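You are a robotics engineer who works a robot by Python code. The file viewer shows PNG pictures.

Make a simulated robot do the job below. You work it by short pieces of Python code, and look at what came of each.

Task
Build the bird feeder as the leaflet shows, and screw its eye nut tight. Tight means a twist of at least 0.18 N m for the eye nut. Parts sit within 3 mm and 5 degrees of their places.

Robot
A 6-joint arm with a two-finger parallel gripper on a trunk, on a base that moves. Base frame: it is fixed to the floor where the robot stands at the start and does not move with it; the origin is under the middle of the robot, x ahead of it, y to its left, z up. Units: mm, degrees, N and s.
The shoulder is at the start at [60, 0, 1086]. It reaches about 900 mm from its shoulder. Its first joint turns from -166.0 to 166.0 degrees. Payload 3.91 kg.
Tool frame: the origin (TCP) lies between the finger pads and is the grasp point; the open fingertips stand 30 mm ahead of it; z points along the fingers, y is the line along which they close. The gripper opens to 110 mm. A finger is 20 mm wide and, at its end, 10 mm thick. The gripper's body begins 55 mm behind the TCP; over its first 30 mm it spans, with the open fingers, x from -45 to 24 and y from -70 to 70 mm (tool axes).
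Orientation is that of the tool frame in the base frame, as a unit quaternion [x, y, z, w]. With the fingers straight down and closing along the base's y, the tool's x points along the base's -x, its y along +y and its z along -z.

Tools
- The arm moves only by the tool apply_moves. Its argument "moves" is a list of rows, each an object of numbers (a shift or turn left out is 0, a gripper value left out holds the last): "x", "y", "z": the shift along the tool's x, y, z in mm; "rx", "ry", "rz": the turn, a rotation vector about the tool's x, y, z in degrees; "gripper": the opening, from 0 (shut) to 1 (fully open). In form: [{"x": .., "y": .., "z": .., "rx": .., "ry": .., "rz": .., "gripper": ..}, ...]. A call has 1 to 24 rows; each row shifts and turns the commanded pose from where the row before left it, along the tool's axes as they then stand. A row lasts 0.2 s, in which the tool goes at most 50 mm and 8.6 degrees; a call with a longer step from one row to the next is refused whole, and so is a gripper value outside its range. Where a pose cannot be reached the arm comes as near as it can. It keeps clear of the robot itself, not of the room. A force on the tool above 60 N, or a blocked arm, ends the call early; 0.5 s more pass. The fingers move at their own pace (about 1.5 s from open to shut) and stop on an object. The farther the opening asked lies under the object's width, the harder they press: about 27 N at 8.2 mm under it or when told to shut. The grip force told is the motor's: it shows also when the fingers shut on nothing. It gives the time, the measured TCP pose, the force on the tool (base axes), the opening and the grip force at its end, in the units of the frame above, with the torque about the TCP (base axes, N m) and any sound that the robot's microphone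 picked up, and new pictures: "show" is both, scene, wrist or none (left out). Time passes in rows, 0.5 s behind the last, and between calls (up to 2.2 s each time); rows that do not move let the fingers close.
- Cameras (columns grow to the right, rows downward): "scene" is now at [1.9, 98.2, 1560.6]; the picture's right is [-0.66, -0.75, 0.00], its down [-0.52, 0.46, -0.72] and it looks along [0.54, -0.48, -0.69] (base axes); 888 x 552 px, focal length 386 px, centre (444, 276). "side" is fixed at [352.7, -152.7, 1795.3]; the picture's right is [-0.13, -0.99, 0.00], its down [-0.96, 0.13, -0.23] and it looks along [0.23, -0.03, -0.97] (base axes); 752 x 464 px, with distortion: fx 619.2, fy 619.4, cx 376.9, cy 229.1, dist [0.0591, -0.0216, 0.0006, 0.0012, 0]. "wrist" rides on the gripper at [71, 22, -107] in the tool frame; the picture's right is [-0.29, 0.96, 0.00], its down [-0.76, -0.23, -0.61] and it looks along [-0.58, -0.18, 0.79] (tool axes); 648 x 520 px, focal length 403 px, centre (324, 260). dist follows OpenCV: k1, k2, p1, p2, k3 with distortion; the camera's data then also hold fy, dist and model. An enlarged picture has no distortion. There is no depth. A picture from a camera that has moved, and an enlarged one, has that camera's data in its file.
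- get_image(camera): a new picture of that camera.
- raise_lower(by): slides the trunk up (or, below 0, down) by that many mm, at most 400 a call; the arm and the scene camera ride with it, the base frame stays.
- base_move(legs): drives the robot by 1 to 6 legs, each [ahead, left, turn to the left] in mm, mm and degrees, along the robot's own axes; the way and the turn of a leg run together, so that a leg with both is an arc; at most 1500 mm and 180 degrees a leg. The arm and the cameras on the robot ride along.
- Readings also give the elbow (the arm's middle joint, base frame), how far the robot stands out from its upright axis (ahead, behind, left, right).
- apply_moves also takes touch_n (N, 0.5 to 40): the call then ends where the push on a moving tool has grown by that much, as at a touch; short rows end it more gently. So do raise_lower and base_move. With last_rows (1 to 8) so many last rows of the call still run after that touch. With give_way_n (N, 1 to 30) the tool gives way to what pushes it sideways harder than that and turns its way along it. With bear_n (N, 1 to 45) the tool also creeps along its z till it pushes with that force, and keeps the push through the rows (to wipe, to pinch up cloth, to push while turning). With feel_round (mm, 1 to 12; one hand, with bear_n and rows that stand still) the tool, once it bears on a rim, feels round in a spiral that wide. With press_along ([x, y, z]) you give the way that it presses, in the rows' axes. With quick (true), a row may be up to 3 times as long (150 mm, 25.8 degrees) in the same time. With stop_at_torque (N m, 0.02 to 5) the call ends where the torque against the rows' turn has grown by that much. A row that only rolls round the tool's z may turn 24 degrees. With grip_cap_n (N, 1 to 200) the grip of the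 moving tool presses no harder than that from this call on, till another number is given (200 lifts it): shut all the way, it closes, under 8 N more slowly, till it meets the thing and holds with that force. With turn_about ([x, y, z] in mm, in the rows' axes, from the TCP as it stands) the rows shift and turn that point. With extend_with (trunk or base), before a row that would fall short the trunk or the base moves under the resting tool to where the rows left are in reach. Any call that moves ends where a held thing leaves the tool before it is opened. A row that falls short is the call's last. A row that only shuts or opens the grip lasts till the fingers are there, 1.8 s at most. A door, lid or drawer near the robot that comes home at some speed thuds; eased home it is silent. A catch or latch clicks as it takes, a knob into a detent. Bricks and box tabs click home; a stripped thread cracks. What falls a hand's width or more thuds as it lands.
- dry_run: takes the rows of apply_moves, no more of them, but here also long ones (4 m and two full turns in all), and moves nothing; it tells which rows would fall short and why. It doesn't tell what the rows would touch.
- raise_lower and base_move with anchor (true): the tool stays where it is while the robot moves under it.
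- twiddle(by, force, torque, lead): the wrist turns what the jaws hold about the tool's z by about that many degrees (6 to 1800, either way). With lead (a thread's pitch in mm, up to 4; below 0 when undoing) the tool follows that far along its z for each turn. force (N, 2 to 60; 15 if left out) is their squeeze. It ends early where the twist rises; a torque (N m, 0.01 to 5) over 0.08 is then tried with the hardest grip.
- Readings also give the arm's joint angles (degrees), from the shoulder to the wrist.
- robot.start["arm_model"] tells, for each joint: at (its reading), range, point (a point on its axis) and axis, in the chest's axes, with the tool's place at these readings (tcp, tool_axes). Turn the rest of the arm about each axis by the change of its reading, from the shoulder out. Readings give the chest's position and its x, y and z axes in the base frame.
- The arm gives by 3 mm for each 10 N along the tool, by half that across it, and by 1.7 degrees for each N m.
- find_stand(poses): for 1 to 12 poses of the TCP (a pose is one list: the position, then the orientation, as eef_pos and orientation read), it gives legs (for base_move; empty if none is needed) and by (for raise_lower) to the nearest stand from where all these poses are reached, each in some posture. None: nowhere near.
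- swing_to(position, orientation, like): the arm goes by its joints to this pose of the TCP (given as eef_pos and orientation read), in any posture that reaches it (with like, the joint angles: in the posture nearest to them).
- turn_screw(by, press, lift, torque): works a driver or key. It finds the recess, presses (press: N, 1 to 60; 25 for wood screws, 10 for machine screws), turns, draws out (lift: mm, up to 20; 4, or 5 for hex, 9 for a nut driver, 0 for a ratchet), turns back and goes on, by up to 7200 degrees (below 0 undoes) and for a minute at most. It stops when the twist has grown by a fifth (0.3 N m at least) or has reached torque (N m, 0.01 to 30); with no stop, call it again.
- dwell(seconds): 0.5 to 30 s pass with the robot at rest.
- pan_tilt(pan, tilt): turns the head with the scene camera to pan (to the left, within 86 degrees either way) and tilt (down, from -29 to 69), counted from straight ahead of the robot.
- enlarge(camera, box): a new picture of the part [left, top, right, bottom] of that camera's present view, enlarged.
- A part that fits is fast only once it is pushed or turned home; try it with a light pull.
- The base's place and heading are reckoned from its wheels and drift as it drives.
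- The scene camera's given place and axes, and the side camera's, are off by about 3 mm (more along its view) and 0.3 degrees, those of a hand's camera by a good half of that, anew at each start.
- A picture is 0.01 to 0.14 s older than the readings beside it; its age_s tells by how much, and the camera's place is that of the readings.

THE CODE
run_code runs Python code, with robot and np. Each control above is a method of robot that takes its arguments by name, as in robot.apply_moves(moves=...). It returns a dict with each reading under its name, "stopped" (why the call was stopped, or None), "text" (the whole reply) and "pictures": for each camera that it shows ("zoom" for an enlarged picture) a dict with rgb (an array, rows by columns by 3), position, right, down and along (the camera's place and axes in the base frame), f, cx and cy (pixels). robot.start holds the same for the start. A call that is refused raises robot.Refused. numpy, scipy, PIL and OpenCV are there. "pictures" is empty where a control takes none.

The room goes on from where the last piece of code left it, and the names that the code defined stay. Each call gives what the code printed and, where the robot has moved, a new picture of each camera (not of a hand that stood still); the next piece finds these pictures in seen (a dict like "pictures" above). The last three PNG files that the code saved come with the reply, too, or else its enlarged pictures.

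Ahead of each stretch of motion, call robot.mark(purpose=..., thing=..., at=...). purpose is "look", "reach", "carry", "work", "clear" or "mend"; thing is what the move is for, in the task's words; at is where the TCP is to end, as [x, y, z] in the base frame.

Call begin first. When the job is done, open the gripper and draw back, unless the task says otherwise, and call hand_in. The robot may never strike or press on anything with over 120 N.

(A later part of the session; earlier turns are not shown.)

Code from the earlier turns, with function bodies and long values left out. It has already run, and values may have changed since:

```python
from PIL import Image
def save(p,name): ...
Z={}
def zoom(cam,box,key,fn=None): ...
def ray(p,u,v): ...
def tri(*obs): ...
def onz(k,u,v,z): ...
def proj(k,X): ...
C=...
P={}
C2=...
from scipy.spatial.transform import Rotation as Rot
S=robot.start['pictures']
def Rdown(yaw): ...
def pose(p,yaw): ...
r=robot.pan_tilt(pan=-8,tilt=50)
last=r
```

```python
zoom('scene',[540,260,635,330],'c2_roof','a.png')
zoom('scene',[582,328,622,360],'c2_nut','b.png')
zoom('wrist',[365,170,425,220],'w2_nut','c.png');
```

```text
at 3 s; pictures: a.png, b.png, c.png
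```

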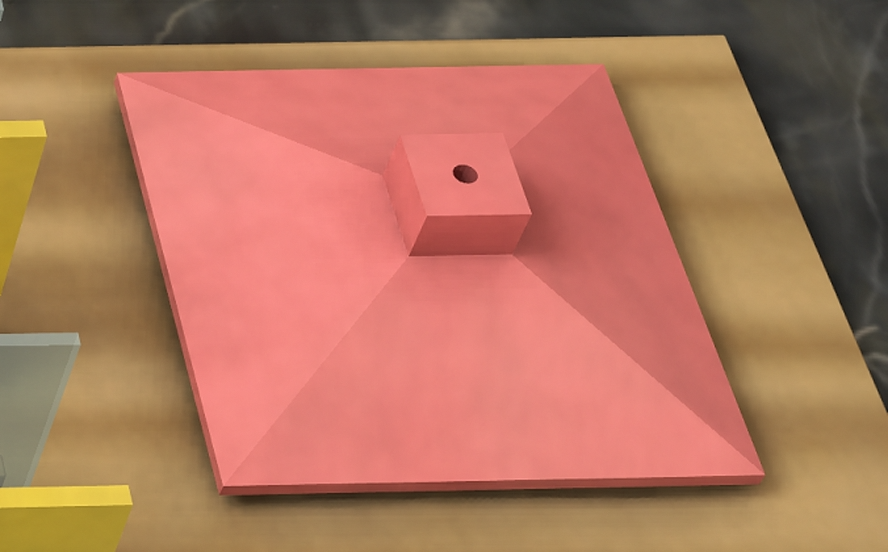

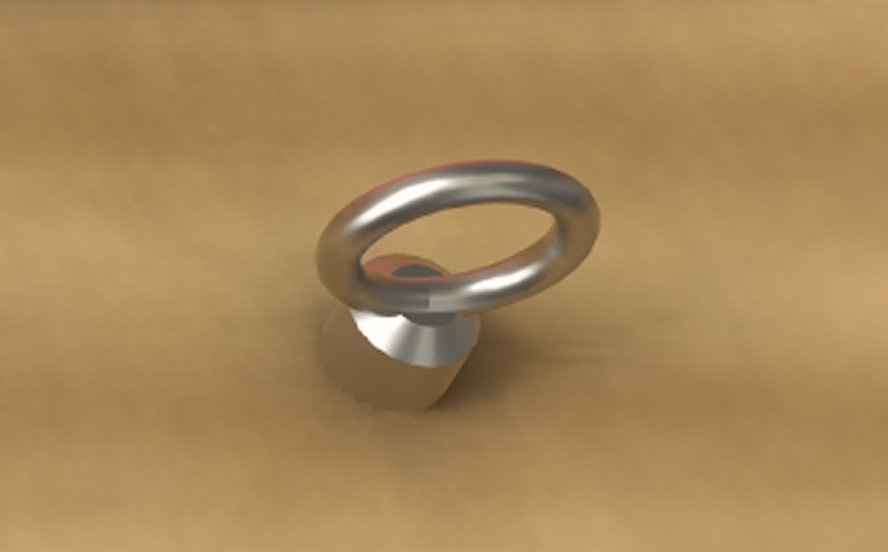

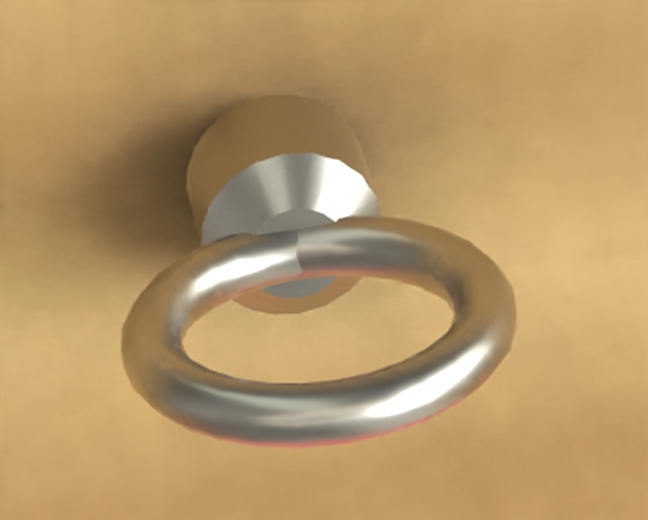

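```python
from scipy.spatial.transform import Slerp
def cur(): return np.array(last['eef_pos'],float),Rot.from_quat(last['orientation'])
def rows_from(poses,p0,R0,grip=None):
    rows=[];p,R=p0,R0
    for i,(q,Q) in enumerate(poses):
        d=R.inv().apply(np.array(q)-p); w=(R.inv()*Q).as_rotvec(degrees=True)
        row=dict(x=float(d[0]),y=float(d[1]),z=float(d[2]),rx=float(w[0]),ry=float(w[1]),rz=float(w[2]))
        g=grip(i,len(poses),q) if callable(grip) else grip
        if g is not None: row['gripper']=float(g)
        rows.append(row);p,R=np.array(q,float),Q
    return rows
def plan(pts,R1=None,vmax=42,wmax=7.8,blend=40,rot=(0,1),start=None,nmin=2):
    p0,R0=cur() if start is None else start
    R1=R0 if R1 is None else R1
    W=[p0]+[np.array(p,float) for p in pts]; D=[W[0]]
    for i in range(1,len(W)-1):
        a,b,c=W[i-1],W[i],W[i+1];la,lc=np.linalg.norm(a-b),np.linalg.norm(c-b)
        s=b+(a-b)/la*min(blend,la*.5);e=b+(c-b)/lc*min(blend,lc*.5)
        D+=[(1-t)**2*s+2*t*(1-t)*b+t*t*e for t in np.linspace(0,1,12)]
    D.append(W[-1]);D=np.array(D);L=np.r_[0,np.cumsum(np.linalg.norm(np.diff(D,axis=0),axis=1))]+np.arange(len(D))*1e-9
    sl=Slerp([0,1],Rot.concatenate([R0,R1]))
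    for n in range(nmin,60):
        v=np.array([min(1,(i+.7)/2.5,(n-i-.4)/3) for i in range(n)]);s=np.cumsum(v)/v.sum()
        ps=[(np.array([np.interp(x*L[-1],L,D[:,k]) for k in range(3)]),sl(float(np.clip((x-rot[0])/(rot[1]-rot[0]),0,1)))) for x in s]
        rr=rows_from(ps,p0,R0)
        if max(np.linalg.norm([r['x'],r['y'],r['z']]) for r in rr)<=vmax and max(np.linalg.norm([r['rx'],r['ry'],r['rz']]) for r in rr)<=wmax: break
    return ps,p0,R0
def brief(r):
    R=Rot.from_quat(r['orientation']);e=(R*Rot.from_quat([0,1,0,0]).inv()).as_euler('zyx',degrees=True)
    print('t',r['time'],'pos',r['eef_pos'],'yaw,ry,rx',e,'F',r['wrist_force'],'T',r['wrist_torque'],'gap',r['finger_gap'],'gf',r['grasp_force'],'stopped',r['stopped'])
def do(rows,**kw):
    global last
    last=robot.apply_moves(moves=rows,**kw);brief(last);return last
def go(pts,R1=None,grip=None,kw={},**pk):
    ps,p0,R0=plan(pts,R1,**pk);rows=rows_from(ps,p0,R0,grip)
    assert len(rows)<=24,len(rows)
    return do(rows,**kw)
tgt=[506.8,-232.2,932]
ps,p0,R0=plan([[490,-255,1010],tgt],Rdown(83.4),rot=(0,.92),blend=60)
rows=rows_from(ps,p0,R0,0.25);print(len(rows),robot.dry_run(moves=rows)['text'])
robot.mark(purpose='reach',thing='yellow panel',at=[506.8,-232.2,890])
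r=do(rows);print(r['text'])
```

```text
15 every row is in reach
t 6.9 pos [506.7, -231.2, 932.7] yaw,ry,rx [83.27  0.33 -0.14] F [-0.1, 0.6, 0.3] T [0.0, -0.03, 0.0] gap 27.7 gf 0.1 stopped None
time: 6.9
eef_pos: [506.7, -231.2, 932.7]
orientation: [-0.664, 0.747, 0.001, -0.003]
wrist_force: [-0.1, 0.6, 0.3]
wrist_torque: [0.0, -0.03, 0.0]
finger_gap: 27.7
grasp_force: 0.1
joint angles: [12.8, 33.0, 0.0, 105.0, -0.3, 42.2, -95.7]
elbow: [310.8, -186.3, 1404.3]
joints allow a turn about the tool's z of: [270.0, -70.0]
trunk travel left (down, up): [-526.0, 64.0]
robot x, y, heading: [84.1, -149.4, 0.0]
stands out: [485.0, 296.0, 296.0, 296.0]
chest position: [81.8, -147.7, 1085.8]
chest axes: [[1.0, 0.002, -0.0006], [-0.002, 1.0, -0.0002], [0.0006, 0.0002, 1.0]]
head pan, tilt: [-7.9, 50.1]
at 7 s; pictures: scene, wrist, side
```

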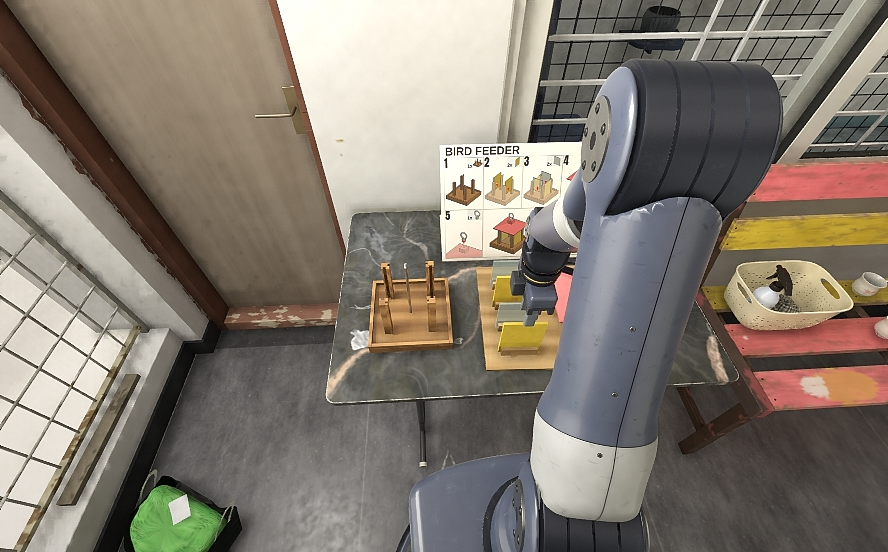

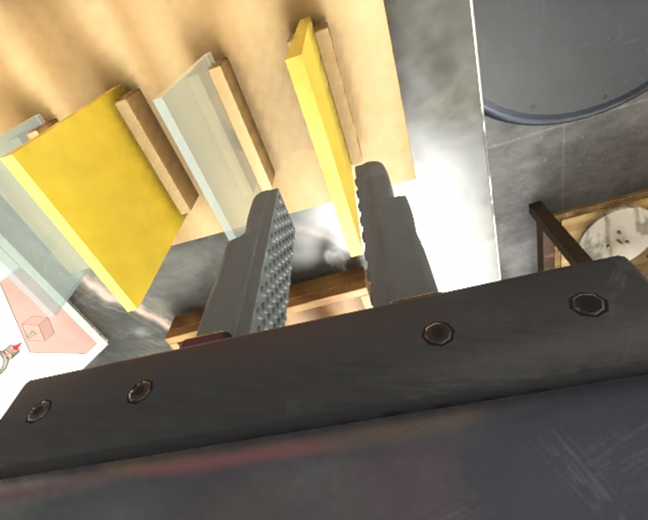

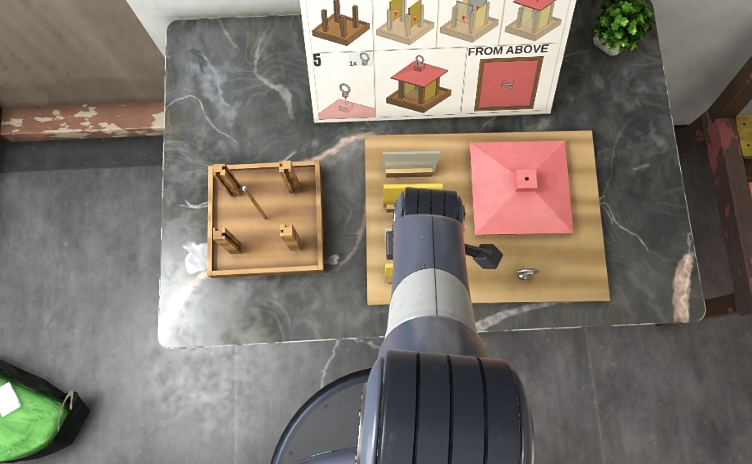

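```python
POSE={}
def wz(box,key,fn=None):
    zoom('wrist',box,key,fn);POSE[key]=cur();return Z[key]
wz([240,0,440,160],'w3a','a.png')
wz([220,150,440,326],'w3b','b.png')
wz([0,40,300,320],'w3c','c.png')
for k in ['Y1_FR','Y1_NR','Y1_FL','Y1_NL','G1_FR','G1_NR','G1_FL','Y2_NR','Y2_FL','Y2_NL']:
    print(k,[proj(c,P[k]) for c in ('w3a','w3b','w3c')])
```

```text
Y1_FR [array([133.32, 195.53]), array([ 180.05, -263.28]), array([522.1 ,  37.83])]
Y1_NR [array([182.03, 179.08]), array([ 224.32, -278.24]), array([550.02,  28.4 ])]
Y1_FL [array([343.22, 819.88]), array([370.87, 304.32]), array([642.41, 395.69])]
Y1_NL [array([378.61, 806.37]), array([403.04, 292.04]), array([662.69, 387.95])]
G1_FR [array([-284.89,  323.28]), array([-200.16, -147.14]), array([282.39, 111.05])]
G1_NR [array([-254.77,  313.89]), array([-172.78, -155.68]), array([299.65, 105.67])]
G1_FL [array([  7.9 , 865.77]), array([ 66.02, 346.05]), array([450.21, 422.  ])]
Y2_NR [array([-728.15,  496.65]), array([-603.13,   10.48]), array([ 28.32, 210.43])]
Y2_FL [array([-364.47, 1004.41]), array([-272.51,  472.09]), array([236.77, 501.46])]
Y2_NL [array([-331.65,  995.3 ]), array([-242.67,  463.8 ]), array([255.59, 496.24])]
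at 7 s; pictures: a.png, b.png, c.png
```

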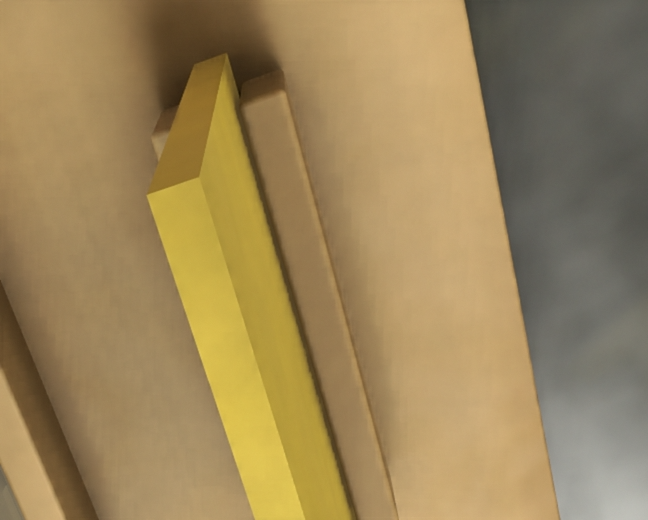

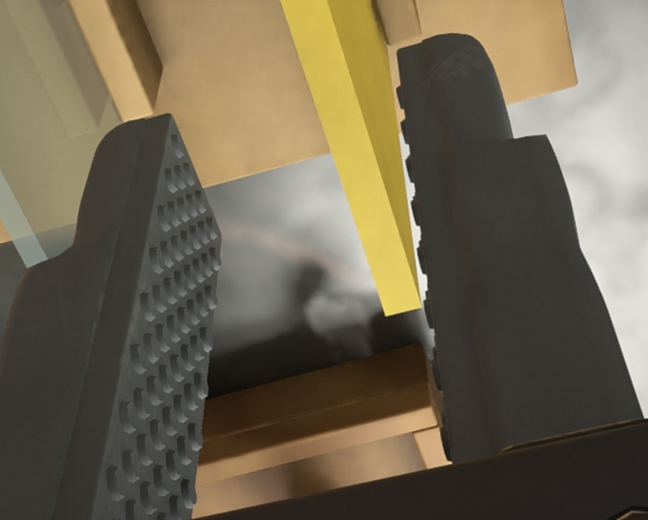

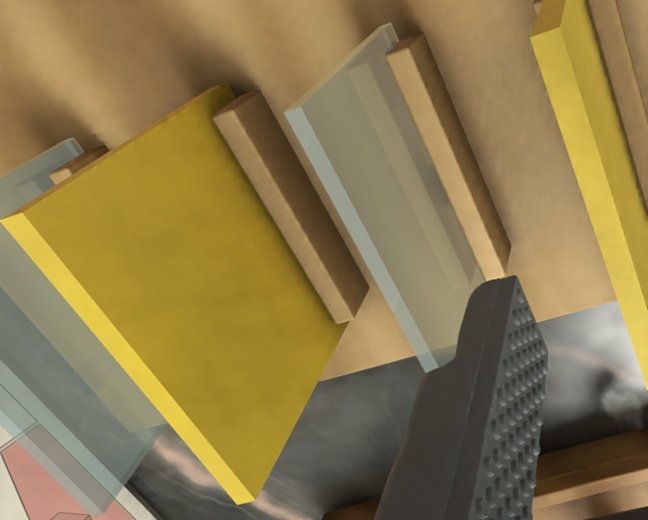

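```python
from scipy.optimize import least_squares
import cv2
OBS={k:list(v) for k,v in {**C,**C2}.items() if k not in('tray_nl','rail_top','rail_bot')}
def add(key,**pts):
    for n,(u,v) in pts.items(): OBS.setdefault(n,[]).append((key,u,v))
add('c2_tray',fl_o=(274.5,44),fl_a=(319,42),fl_i=(317,76),fl_b=(274,78),fr_o=(561,32),fr_a=(517.5,34),fr_i=(519,67),fr_b=(563,65),nl_o=(261,279),nl_b=(262,240),nl_i=(309,238),nl_a=(307,277),nr_o=(573.5,263),nr_b=(571,225),nr_i=(524,227),nr_a=(526,265),rodtip=(406.5,47.5),nl_foot=(296,438),nr_foot=(578,423),tray_nr=(669,485),tray_fr=(640,124),tray_fl=(228,142),tray_nr_foot=(667,517))
add('c2_pan',Y1_FL=(356,354),Y1_FR=(589,349),Y1_NL=(356,368),Y1_NR=(591,363),Y1_bNL=(328,510),G1_FL=(336,253),G1_FR=(555,248),G1_NL=(336,261),G1_NR=(556,256),Y2_FL=(320,110),Y2_FR=(532,106),Y2_NL=(321,121),Y2_NR=(534,117),Y2_bNL=(298,274),G2_FL=(304,30),G2_NR=(505,33),G1_bNL=(311,386),G2_FR=(504,26),G2_NL=(304,37))
add('s_p1',G2_FR=(544,38),G2_NL=(168,61))
add('w3a',Y1_FR=(147,195),Y1_NR=(200,177),Y1_bNR=(226,53))
add('s_p2',Y1_bNR=(538,381))
add('w3b',Y1_FL=(386,317),Y1_NL=(419,308))
add('w3c',G1_FR=(285,111),G1_NR=(301,106),G1_FL=(425,373),Y2_NR=(21,211),Y2_FL=(236,504),Y2_NL=(255,500),Y2_bNR=(229,85))
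add('s_p1',Y2_bNR=(519,403))
add('s_roof',hole=(384,194),roof_FL=(159,50),roof_NL=(180,416),roof_FR=(533,43),roof_NR=(568,408),kNL=(346,233),kNR=(426,231),kFL=(342,158),kFR=(420,156),kNLb=(338,246))
add('c_pan',hole=(684.5,33),roof_FL=(474,70),roof_NL=(644,256),kNL=(677,62),kNR=(728,38),kFL=(642,28),kFR=(692,5),kNLb=(678,90))
add('c2_roof',hole=(465,173.5),roof_FL=(117,73),roof_NL=(223,486),roof_FR=(604,64),roof_NR=(765,474),kNL=(427,215),kNR=(531,213),kFL=(402,135),kFR=(503,133),kNLb=(410,256))
add('s_nut',nut_cone=(344,236));add('w_nut',nut_cone=(328,235));add('w2_nut',nut_cone=(296,253));add('c2_nut',nut_cone=(423,294))
Z['w0']=S['wrist']
def camof(k): return {'s':'side','c':'scene','w':'wrist'}[k[0]]
CAL={c:np.zeros(6) for c in('side','scene','wrist')}
def axes(p):
    A=np.array([p['right'],p['down'],p['along']],float).T
    u,s,vt=np.linalg.svd(A);return u@vt
def corr(k,cal=None):
    p=Z[k];c=(cal or CAL)[camof(k)];A=axes(p);B=A@Rot.from_rotvec(np.radians(c[3:])).as_matrix()
    return dict(position=np.array(p['position'])+A@c[:3],right=B[:,0],down=B[:,1],along=B[:,2],f=p['f'],cx=p['cx'],cy=p['cy'],rgb=p['rgb'])
# wrist camera in tool frame (nominal)
for k,(p,R) in [('w0',(np.array(robot.start['eef_pos']),Rot.from_quat(robot.start['orientation']))),('w3a',POSE['w3a'])]:
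    print(R.inv().apply(Z[k]['position']-p),np.round(R.inv().as_matrix()@axes(Z[k]),4).tolist())
im=Image.fromarray(S['wrist']['rgb']);a=im.crop((150,200,230,280)).resize((480,480),Image.BICUBIC);b=im.crop((450,115,530,195)).resize((480,480),Image.BICUBIC)
o=Image.new('RGB',(960,480));o.paste(a,(0,0));o.paste(b,(480,0));o.save('a.png')
```

```text
[  71.6   21.4 -107.3] [[-0.2892, -0.7601, -0.5819], [0.9573, -0.2293, -0.1763], [0.0006, -0.608, 0.7939]]
[  72.1    20.81 -106.86] [[-0.2905, -0.7601, -0.5813], [0.9569, -0.2304, -0.1769], [0.0005, -0.6076, 0.7943]]
at 7 s; pictures: a.png
```

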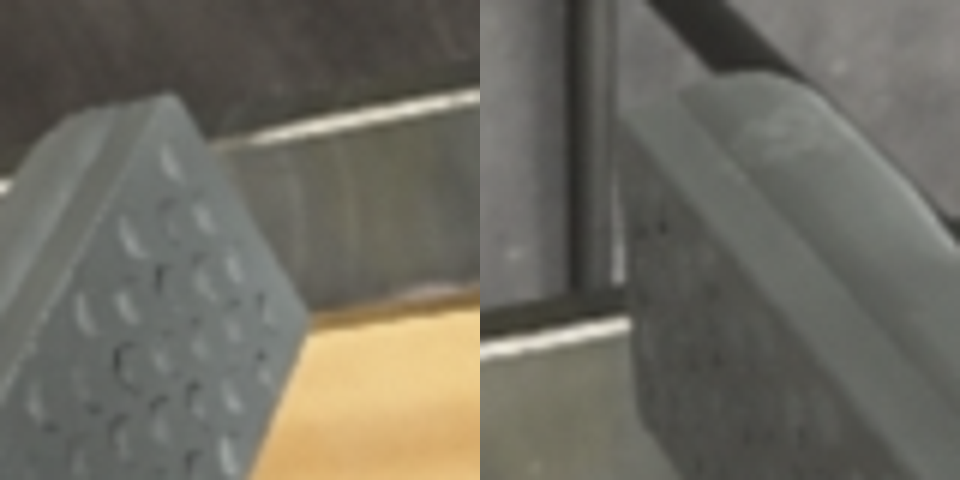

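```python
CT=np.array([71.4,21.6,-107.1]); AT=Rot.from_quat([0,1,0,0]).inv().as_matrix()@axes(Z['w0'])
def toolpose(k):
    p=Z[k] if isinstance(k,str) else k
    R=axes(p)@AT.T; return np.array(p['position'])-R@CT,Rot.from_matrix(R)
FING=[('w0',110,1,-1,179.2,215.7,1.),('w0',110,-1,-1,201.3,253.3,1.),('w0',110,1,1,473,133,1.),('w0',110,-1,1,476.3,184.2,1.5),
('w3b',27.6,1,-1,171,113,1.5),('w3b',27.6,-1,-1,222,237,2),('w3b',27.6,1,1,398,50,1.5)]
VERT=[('nl_o','nl_foot'),('nr_o','nr_foot')]
SAMEZ=[[k for k in C if k[:3] in('fl_','fr_','nl_','nr_') and 'foot' not in k],['Y1_FL','Y1_FR','Y1_NL','Y1_NR','Y2_FL','Y2_FR','Y2_NL','Y2_NR'],['G1_FL','G1_FR','G1_NL','G1_NR','G2_FL','G2_FR','G2_NL','G2_NR'],['roof_FL','roof_FR','roof_NL','roof_NR'],['hole','kNL','kNR','kFL','kFR'],['Y1_bNL','Y1_bNR','Y2_bNL','Y2_bNR','G1_bNL']]
def BA(verbose=True):
    global CAL,P,FP
    names=[n for n in OBS if len(OBS[n])>1];ix={n:i for i,n in enumerate(names)}
    X0=np.array([tri(*OBS[n])[0] for n in names])
    by={}
    for n in names:
        for k,u,v in OBS[n]: by.setdefault(k,[]).append((ix[n],u,v))
    by={k:np.array(v) for k,v in by.items()}
    def res(x,rep=False):
        cal={'side':x[0:6],'scene':x[6:12],'wrist':x[12:18]};fp=x[18:21];X=x[21:].reshape(-1,3);out=[]
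        for k,a in by.items():
            e=proj(corr(k,cal),X[a[:,0].astype(int)])-a[:,1:]
            if rep: print(k,'rms',np.sqrt((e**2).mean()).round(2),[(names[int(i)],ee.round(1).tolist()) for i,ee in zip(a[:,0],e) if np.linalg.norm(ee)>2.5])
            out.append(e.ravel()/1.2)
        for k,g,sx,sy,u,v,s in FING:
            p,R=toolpose(k);e=proj(corr(k,cal),p+R.apply([sx*fp[0],sy*(g/2+fp[1]),fp[2]]))-[u,v]
            if rep: print('fing',k,e)
            out.append(e/s)
        out+=[x[0:6]/[3,3,5,.3,.3,.3],x[6:12]/[3,3,5,.3,.3,.3],x[12:18]/[1.7,1.7,2.5,.17,.17,.17],(fp-[10,0,30])/[2,1.5,.7]]
        for a,b in VERT: out.append((X[ix[a]]-X[ix[b]])[:2]/.2)
        for g in SAMEZ:
            z=np.array([X[ix[n],2] for n in g]);out.append((z-z.mean())/.15)
        return np.concatenate(out)
    s=least_squares(res,np.r_[np.zeros(18),10,0,30,X0.ravel()],loss='soft_l1',f_scale=2)
    x=s.x;CAL={'side':x[0:6],'scene':x[6:12],'wrist':x[12:18]};FP=x[18:21]
    for n in names:P[n]=x[21:].reshape(-1,3)[ix[n]]
    if verbose: res(x,True)
    print(CAL,FP)
BA()
def summary():
    for g in['Y1','Y2','G1','G2']:
        c=np.mean([P[g+s] for s in('_FL','_FR','_NL','_NR')],0);d=(P[g+'_FL']+P[g+'_NL']-P[g+'_FR']-P[g+'_NR'])/2;t=(P[g+'_FL']-P[g+'_NL']+P[g+'_FR']-P[g+'_NR'])/2
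        print(g,c,'w',np.linalg.norm(d).round(2),'t',np.linalg.norm(t).round(2),'yaw',np.degrees(np.arctan2(d[1],d[0])).round(2),'top-bot',P[g+'_NL']-P[g+'_bNL'])
    c=np.mean([P[k] for k in SAMEZ[0]],0);d=(P['fl_o']-P['nl_o']+P['fr_o']-P['nr_o'])/2;e=(P['fl_o']+P['nl_o']-P['fr_o']-P['nr_o'])/2
    print('posts',c,np.linalg.norm(d),np.linalg.norm(e),np.degrees(np.arctan2(d[1],d[0])),np.degrees(np.arctan2(e[1],e[0])),'rod',P['rodtip'],'foot',P['nl_foot'],P['nr_foot'])
    print('hole',P['hole'],P['roof_NL'],P['kNLb'],'nut',P['nut_cone'])
summary();print(toolpose('w3a')[0])
```

```text
s_fl rms 0.36 []
c_far rms 0.8 [('fr_i', [2.6, -0.1])]
c2_tray rms 0.61 []
s_fr rms 0.4 []
s_nl rms 0.32 []
c_near rms 0.66 []
s_nr rms 0.46 []
sb rms 0.51 []
cb rms 0.67 []
s_p1 rms 0.79 [('Y2_bNR', [-3.3, 0.4])]
c_pan rms 0.86 []
c2_pan rms 0.61 []
w3c rms 14.66 [('G1_FL', [25.6, 48.4]), ('Y2_bNR', [-1.2, -3.0])]
s_p2 rms 0.93 [('G1_FL', [2.5, -2.0])]
w3b rms 0.6 []
w3a rms 0.3 []
s_roof rms 0.61 []
c2_roof rms 0.45 []
s_nut rms 1.38 []
w_nut rms 0.72 []
w2_nut rms 0.3 []
c2_nut rms 1.52 []
fing w0 [-0.52 -0.32]
fing w0 [0.52 0.37]
fing w0 [0.22 1.03]
fing w0 [ 0.78 -0.51]
fing w3b [ 0.13 -0.51]
fing w3b [-0.12 -0.87]
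fing w3b [-0.13 -0.13]
{'side': array([ 2.98,  1.32, -2.53,  0.  , -0.18,  0.07]), 'scene': array([0.41, 0.62, 2.55, 0.02, 0.09, 0.11]), 'wrist': array([ 0.64, -1.31,  1.92, -0.01, -0.14, -0.14])} [ 9.66  0.86 29.69]
Y1 [ 504.39 -232.18  880.75] w 91.23 t 5.97 yaw 83.36 top-bot [ -0.22   0.41 112.83]
Y2 [ 628.09 -246.46  880.76] w 91.14 t 5.97 yaw 83.32 top-bot [ -0.17   0.28 112.91]
G1 [ 563.47 -239.22  867.57] w 90.65 t 4.35 yaw 83.17 top-bot [-2.77  0.34 99.74]
G2 [ 687.06 -253.36  867.58] w 91.03 t 4.12 yaw 83.38 top-bot [-2.52  0.62 98.87]
posts [636.32  -0.34 893.07] 118.33576620228567 118.24291853065624 -4.709314677812159 85.24696947261943 rod [636.41  -0.57 953.27] foot [582.31  63.3  778.03] [572.53 -54.22 778.7 ]
hole [ 632.15 -438.28  823.69] [ 560.29 -347.87  777.49] [ 618.12 -421.09  803.39] nut [ 482.24 -415.51  785.38]
[ 507.46 -232.08  932.42]
at 7 s; pictures: none, as the robot has not moved
```

```python
OBS['G1_FL']=[o for o in OBS['G1_FL'] if o[0]!='w3c'];BA(False);summary()
def cur():
    return toolpose(robot.get_image(camera='wrist')['pictures']['wrist'])
def show():
    p,R=cur();print('cam-pose',p,(R*Rot.from_quat([0,1,0,0]).inv()).as_euler('zyx',degrees=True))
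def ctr(g): return np.mean([P[g+s] for s in('_FL','_FR','_NL','_NR')],0)
show()
tg=ctr('Y1')+[0,0,12]
robot.mark(purpose='reach',thing='yellow panel',at=tg.tolist())
go([tg+[0,0,22],tg],Rdown(83.35),vmax=16,rot=(0,.6));show();print(tg)
wz([240,0,440,160],'w4a','a.png')
wz([220,150,440,326],'w4b','b.png')
for k in ['Y1_FR','Y1_NR','Y1_bNR']:
    print(k,[proj(corr(c),P[k]) for c in ('w4a',)])
```

```text
{'side': array([ 2.81,  1.45, -2.79,  0.  , -0.17,  0.07]), 'scene': array([0.19, 0.85, 2.32, 0.04, 0.11, 0.12]), 'wrist': array([ 0.67, -1.33,  1.95, -0.01, -0.16, -0.13])} [ 9.66  0.86 29.72]
Y1 [ 504.36 -232.21  880.84] w 91.2 t 5.97 yaw 83.35 top-bot [ -0.09   0.36 112.52]
Y2 [ 628.02 -246.49  880.86] w 91.14 t 5.98 yaw 83.31 top-bot [ -0.05   0.25 112.6 ]
G1 [ 563.02 -239.03  868.46] w 90.96 t 4.12 yaw 83.3 top-bot [ -2.96   0.42 100.21]
G2 [ 686.64 -253.26  868.45] w 90.97 t 4.11 yaw 83.38 top-bot [-2.69  0.67 99.22]
posts [636.11  -0.36 893.48] 118.30992990172268 118.20734517897405 -4.712584432269956 85.24764341001001 rod [636.21  -0.58 953.63] foot [582.12  63.24 778.51] [572.34 -54.24 779.17]
hole [ 631.93 -438.25  824.13] [ 560.09 -347.83  777.95] [ 617.91 -421.06  803.83] nut [ 482.14 -415.57  785.48]
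cam-pose [ 507.46 -232.08  932.42] [83.19  0.35 -0.17]
t 8.2 pos [503.9, -231.4, 891.7] yaw,ry,rx [83.68 -0.26  0.23] F [0.5, -0.6, -0.3] T [-0.05, 0.01, -0.01] gap 27.7 gf 0.0 stopped None
cam-pose [ 504.41 -232.58  891.08] [83.71 -0.23  0.22]
[ 504.36 -232.21  892.84]
Y1_FR [array([ 84.97, 316.21])]
Y1_NR [array([153.38, 295.5 ])]
Y1_bNR [array([209.33,  88.83])]
at 8 s; pictures: scene, wrist, side, a.png, b.png
```

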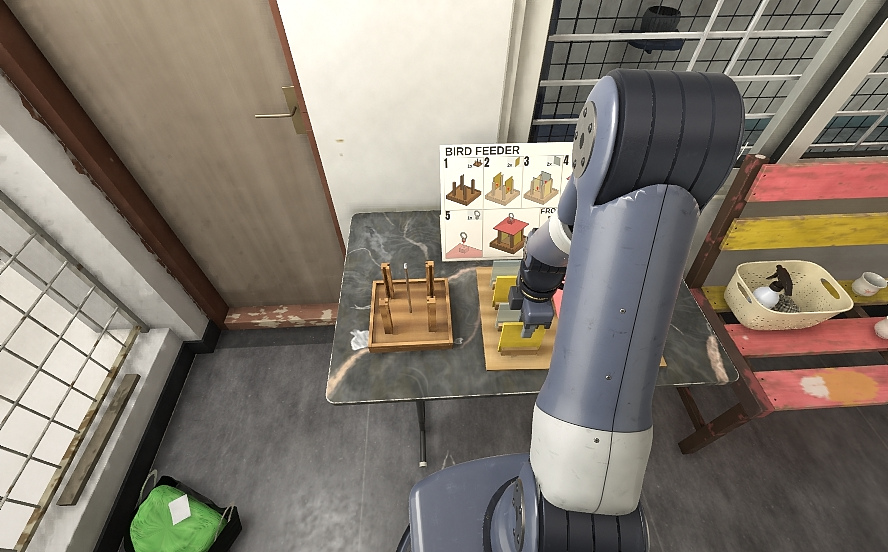

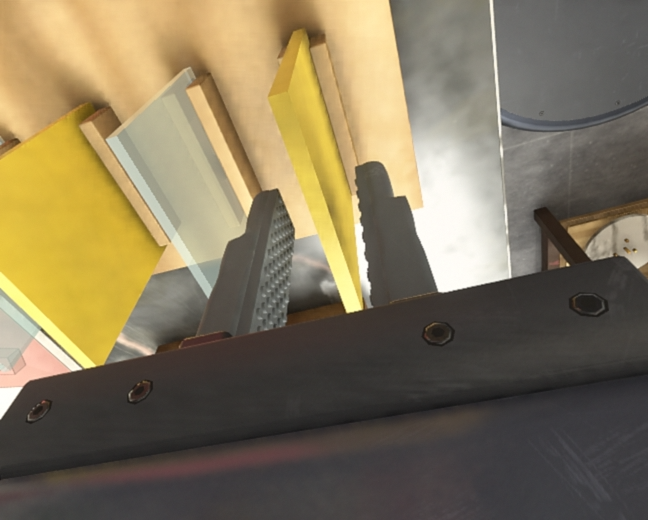

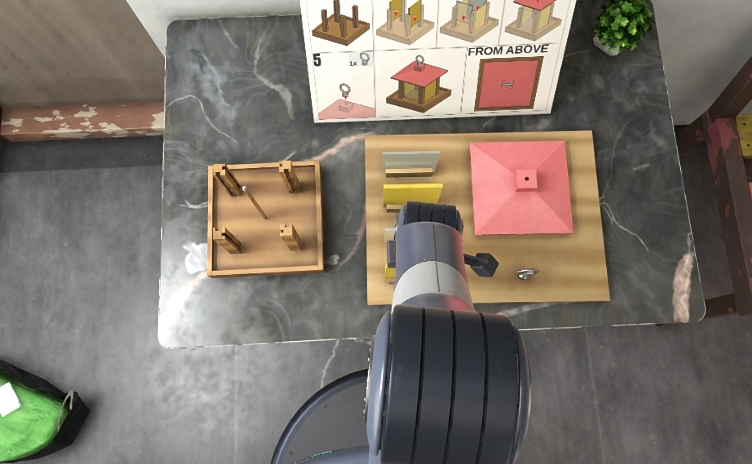

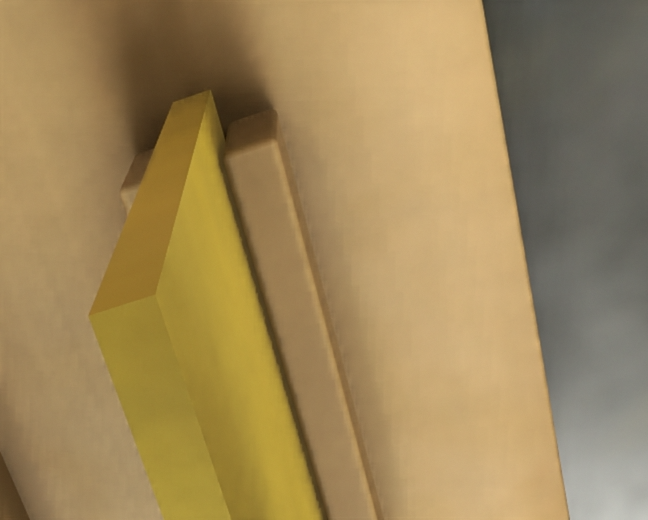

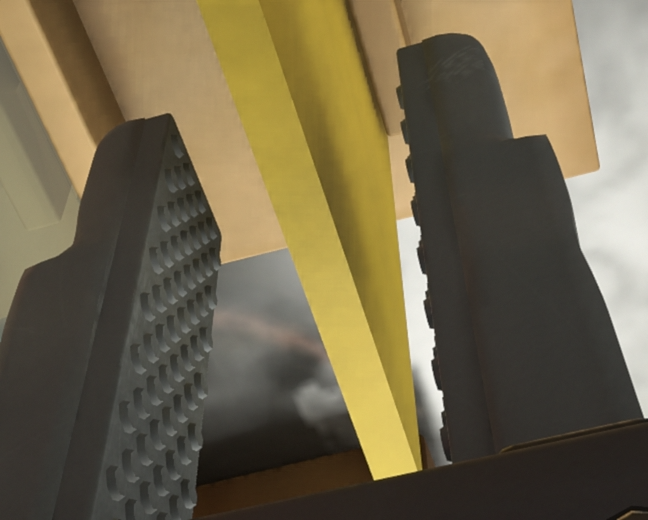

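```python
add('w4a',Y1_FR=(89,316),Y1_NR=(156,295),Y1_bNR=(210,89))
r=do([{'gripper':0}]);show()
wz([240,0,440,160],'w5a','a.png')
wz([220,150,440,326],'w5b','b.png');
```

```text
t 8.9 pos [503.7, -230.6, 892.2] yaw,ry,rx [83.68 -0.17  0.15] F [0.1, 0.7, -0.3] T [0.0, -0.01, -0.01] gap 4.7 gf 26.8 stopped None
cam-pose [ 504.41 -230.85  892.54] [83.63 -0.12  0.31]
at 9 s; pictures: scene, wrist, side, a.png, b.png
```

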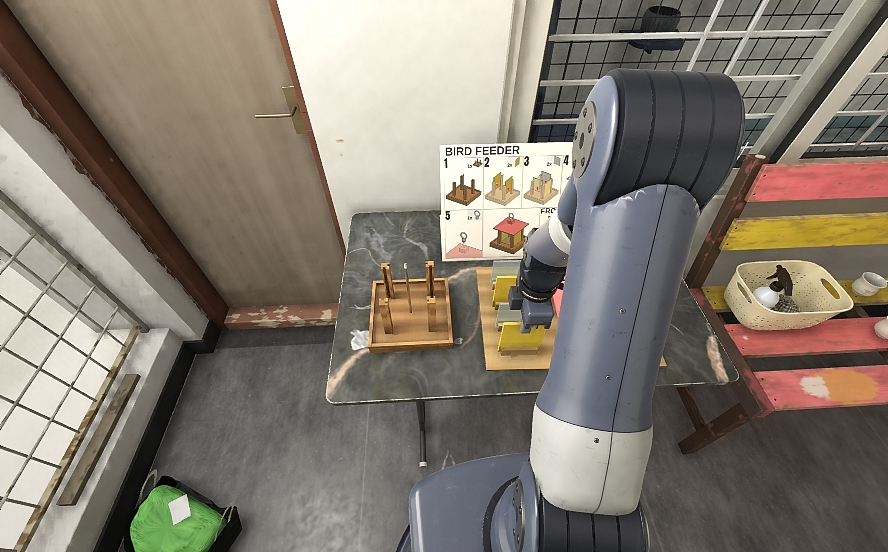

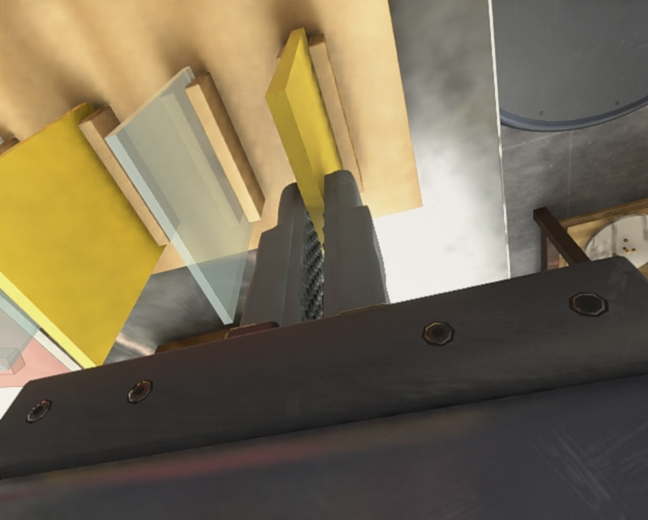

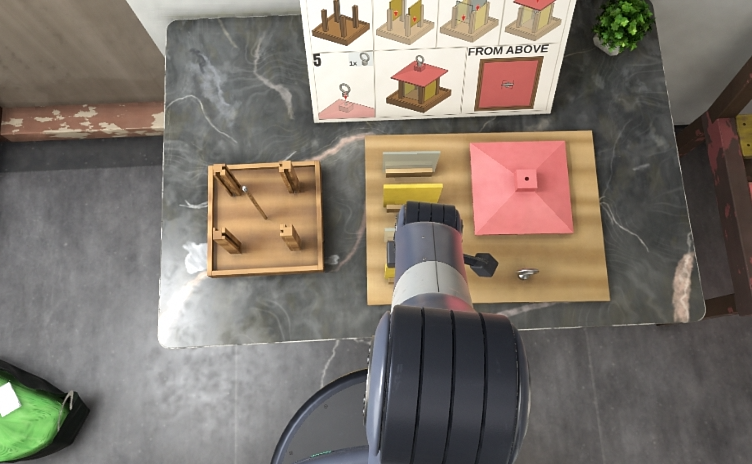

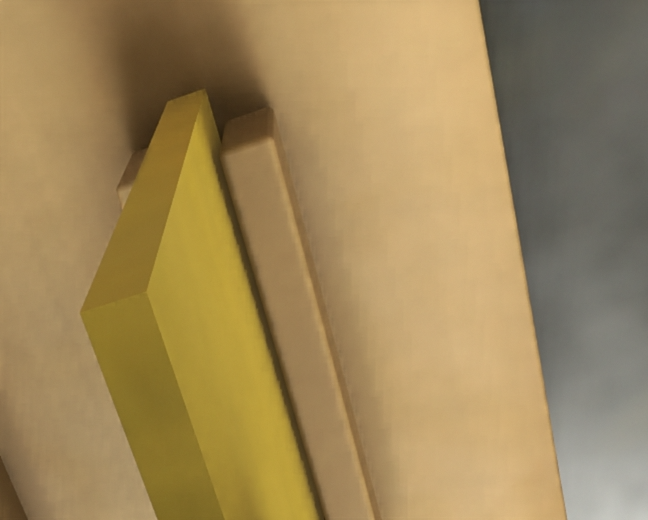

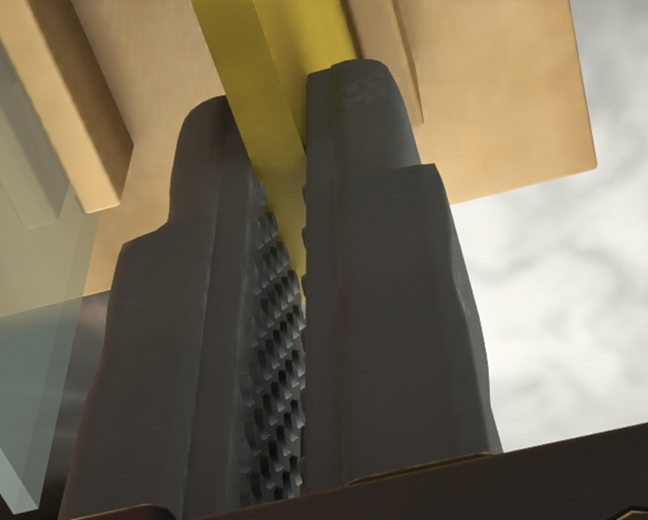

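```python
def cur():
    p,R=toolpose(robot.get_image(camera='wrist')['pictures']['wrist'])
    return (p+np.array(last['eef_pos']))/2,Rot.concatenate([R,Rot.from_quat(last['orientation'])]).mean()
FC=np.array([636.1,-0.4,893.4]);FY=-4.73
def F2B(v): return FC+Rot.from_euler('z',FY,degrees=True).apply(v)
p0,R0=cur()
tg=F2B([0,52.15,124+8])
robot.mark(purpose='carry',thing='yellow panel',at=F2B([0,52.15,9]).tolist())
ps,p0,R0=plan([p0+[0,0,110],[520,-100,1045],F2B([-95,52,150]),F2B([0,52.15,150]),tg],Rdown(FY),rot=(.15,.85),blend=55,vmax=42,start=(p0,R0))
rows=rows_from(ps,p0,R0);print(len(rows));print(np.array([p for p,_ in ps]))
r=do(rows);show();print(tg)
wz([250,0,370,96],'w6a','a.png')
wz([170,0,430,280],'w6b','b.png')
zoom('scene',[360,235,440,315],'c6','c.png');
```

```text
19
[[ 504.06 -230.72  900.56]
 [ 504.06 -230.72  920.44]
 [ 504.07 -230.62  949.68]
 [ 504.7  -225.42  978.27]
 [ 506.67 -209.32 1002.26]
 [ 509.69 -184.54 1017.14]
 [ 513.05 -157.02 1026.41]
 [ 516.55 -129.18 1034.58]
 [ 520.42 -100.79 1040.38]
 [ 524.64  -72.06 1043.65]
 [ 529.17  -43.19 1044.43]
 [ 533.83  -14.33 1044.14]
 [ 538.89   14.46 1043.85]
 [ 551.48   40.56 1043.58]
 [ 576.35   54.7  1043.42]
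 [ 605.49   54.41 1043.2 ]
 [ 630.59   52.37 1040.73]
 [ 640.4    51.57 1031.25]
 [ 640.4    51.57 1025.4 ]]
t 13.2 pos [641.8, 52.1, 1024.2] yaw,ry,rx [-4.7  -0.35  0.1 ] F [-0.3, 0.0, -0.4] T [0.0, -0.01, 0.03] gap 4.7 gf 26.5 stopped None
cam-pose [ 641.93   50.91 1024.66] [-4.77 -0.35  0.15]
[ 640.4    51.57 1025.4 ]
at 13 s; pictures: scene, wrist, side, a.png, b.png, c.png
```

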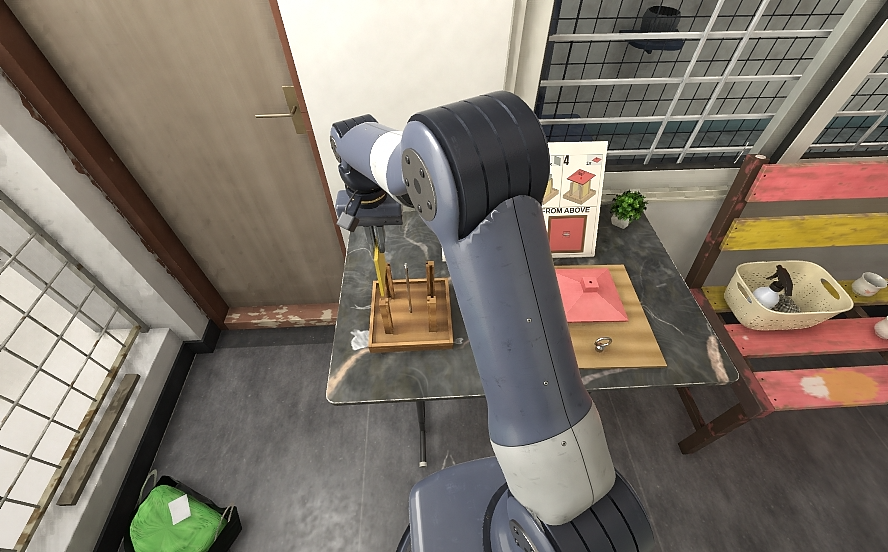

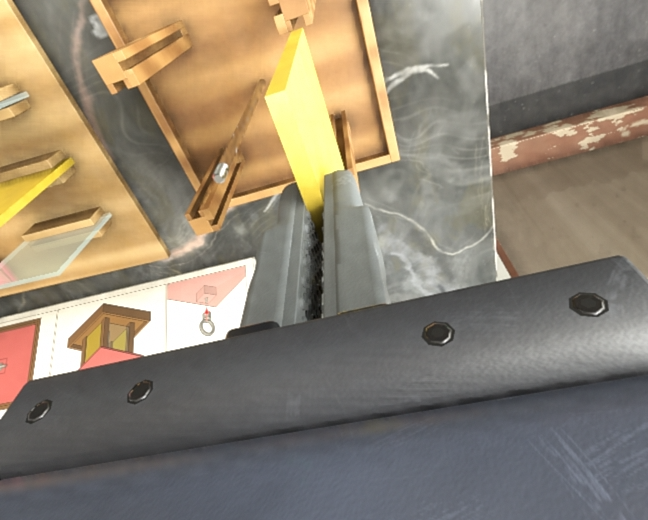

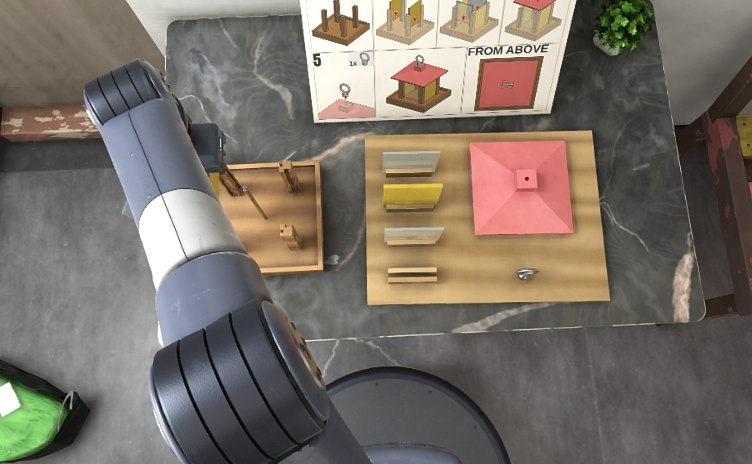

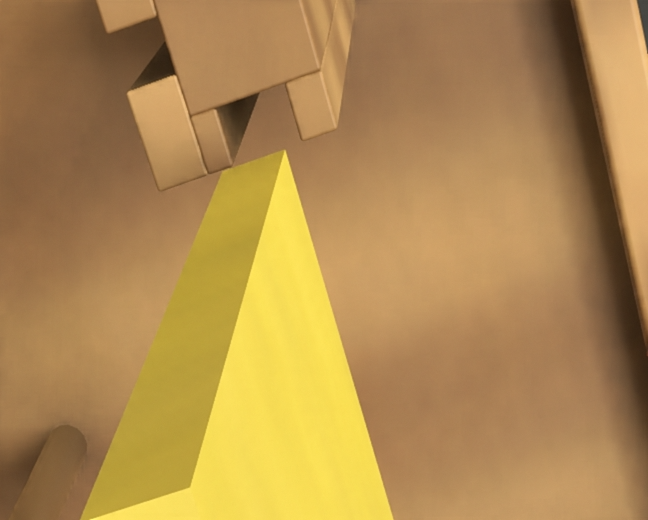

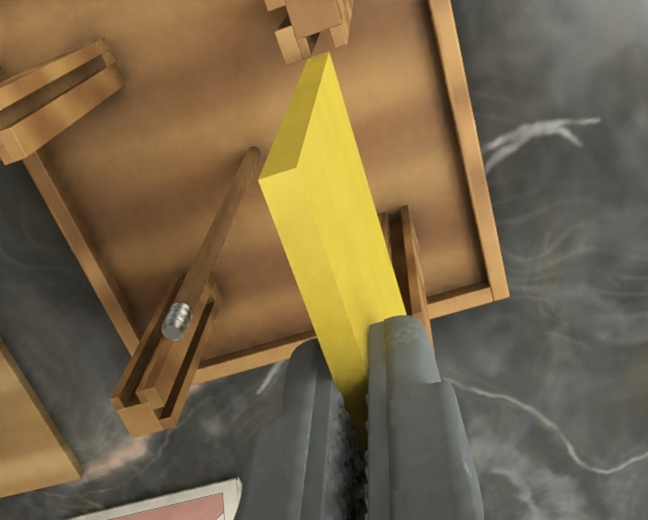

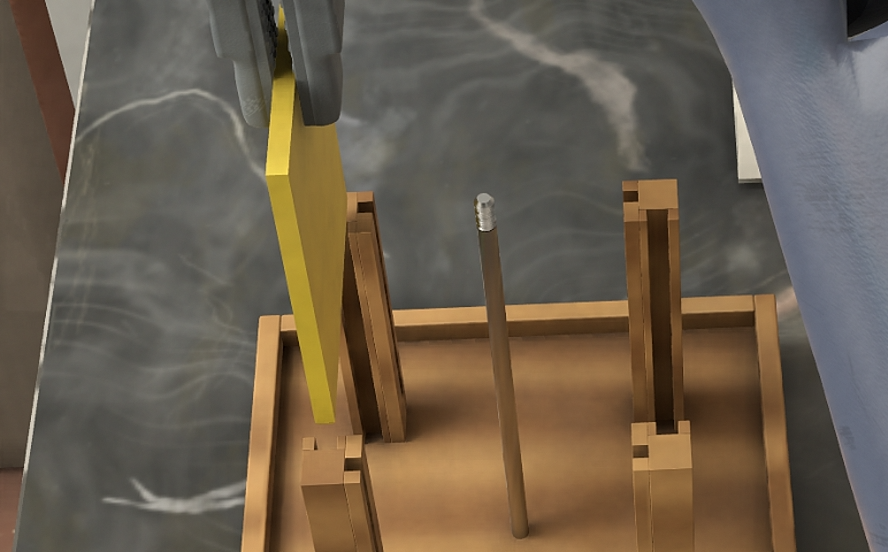

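```python
wz([80,10,200,106],'w6c','a.png')
wz([170,145,290,241],'w6d','b.png')
wz([300,95,420,191],'w6e','c.png');
```

```text
at 13 s; pictures: a.png, b.png, c.png
```

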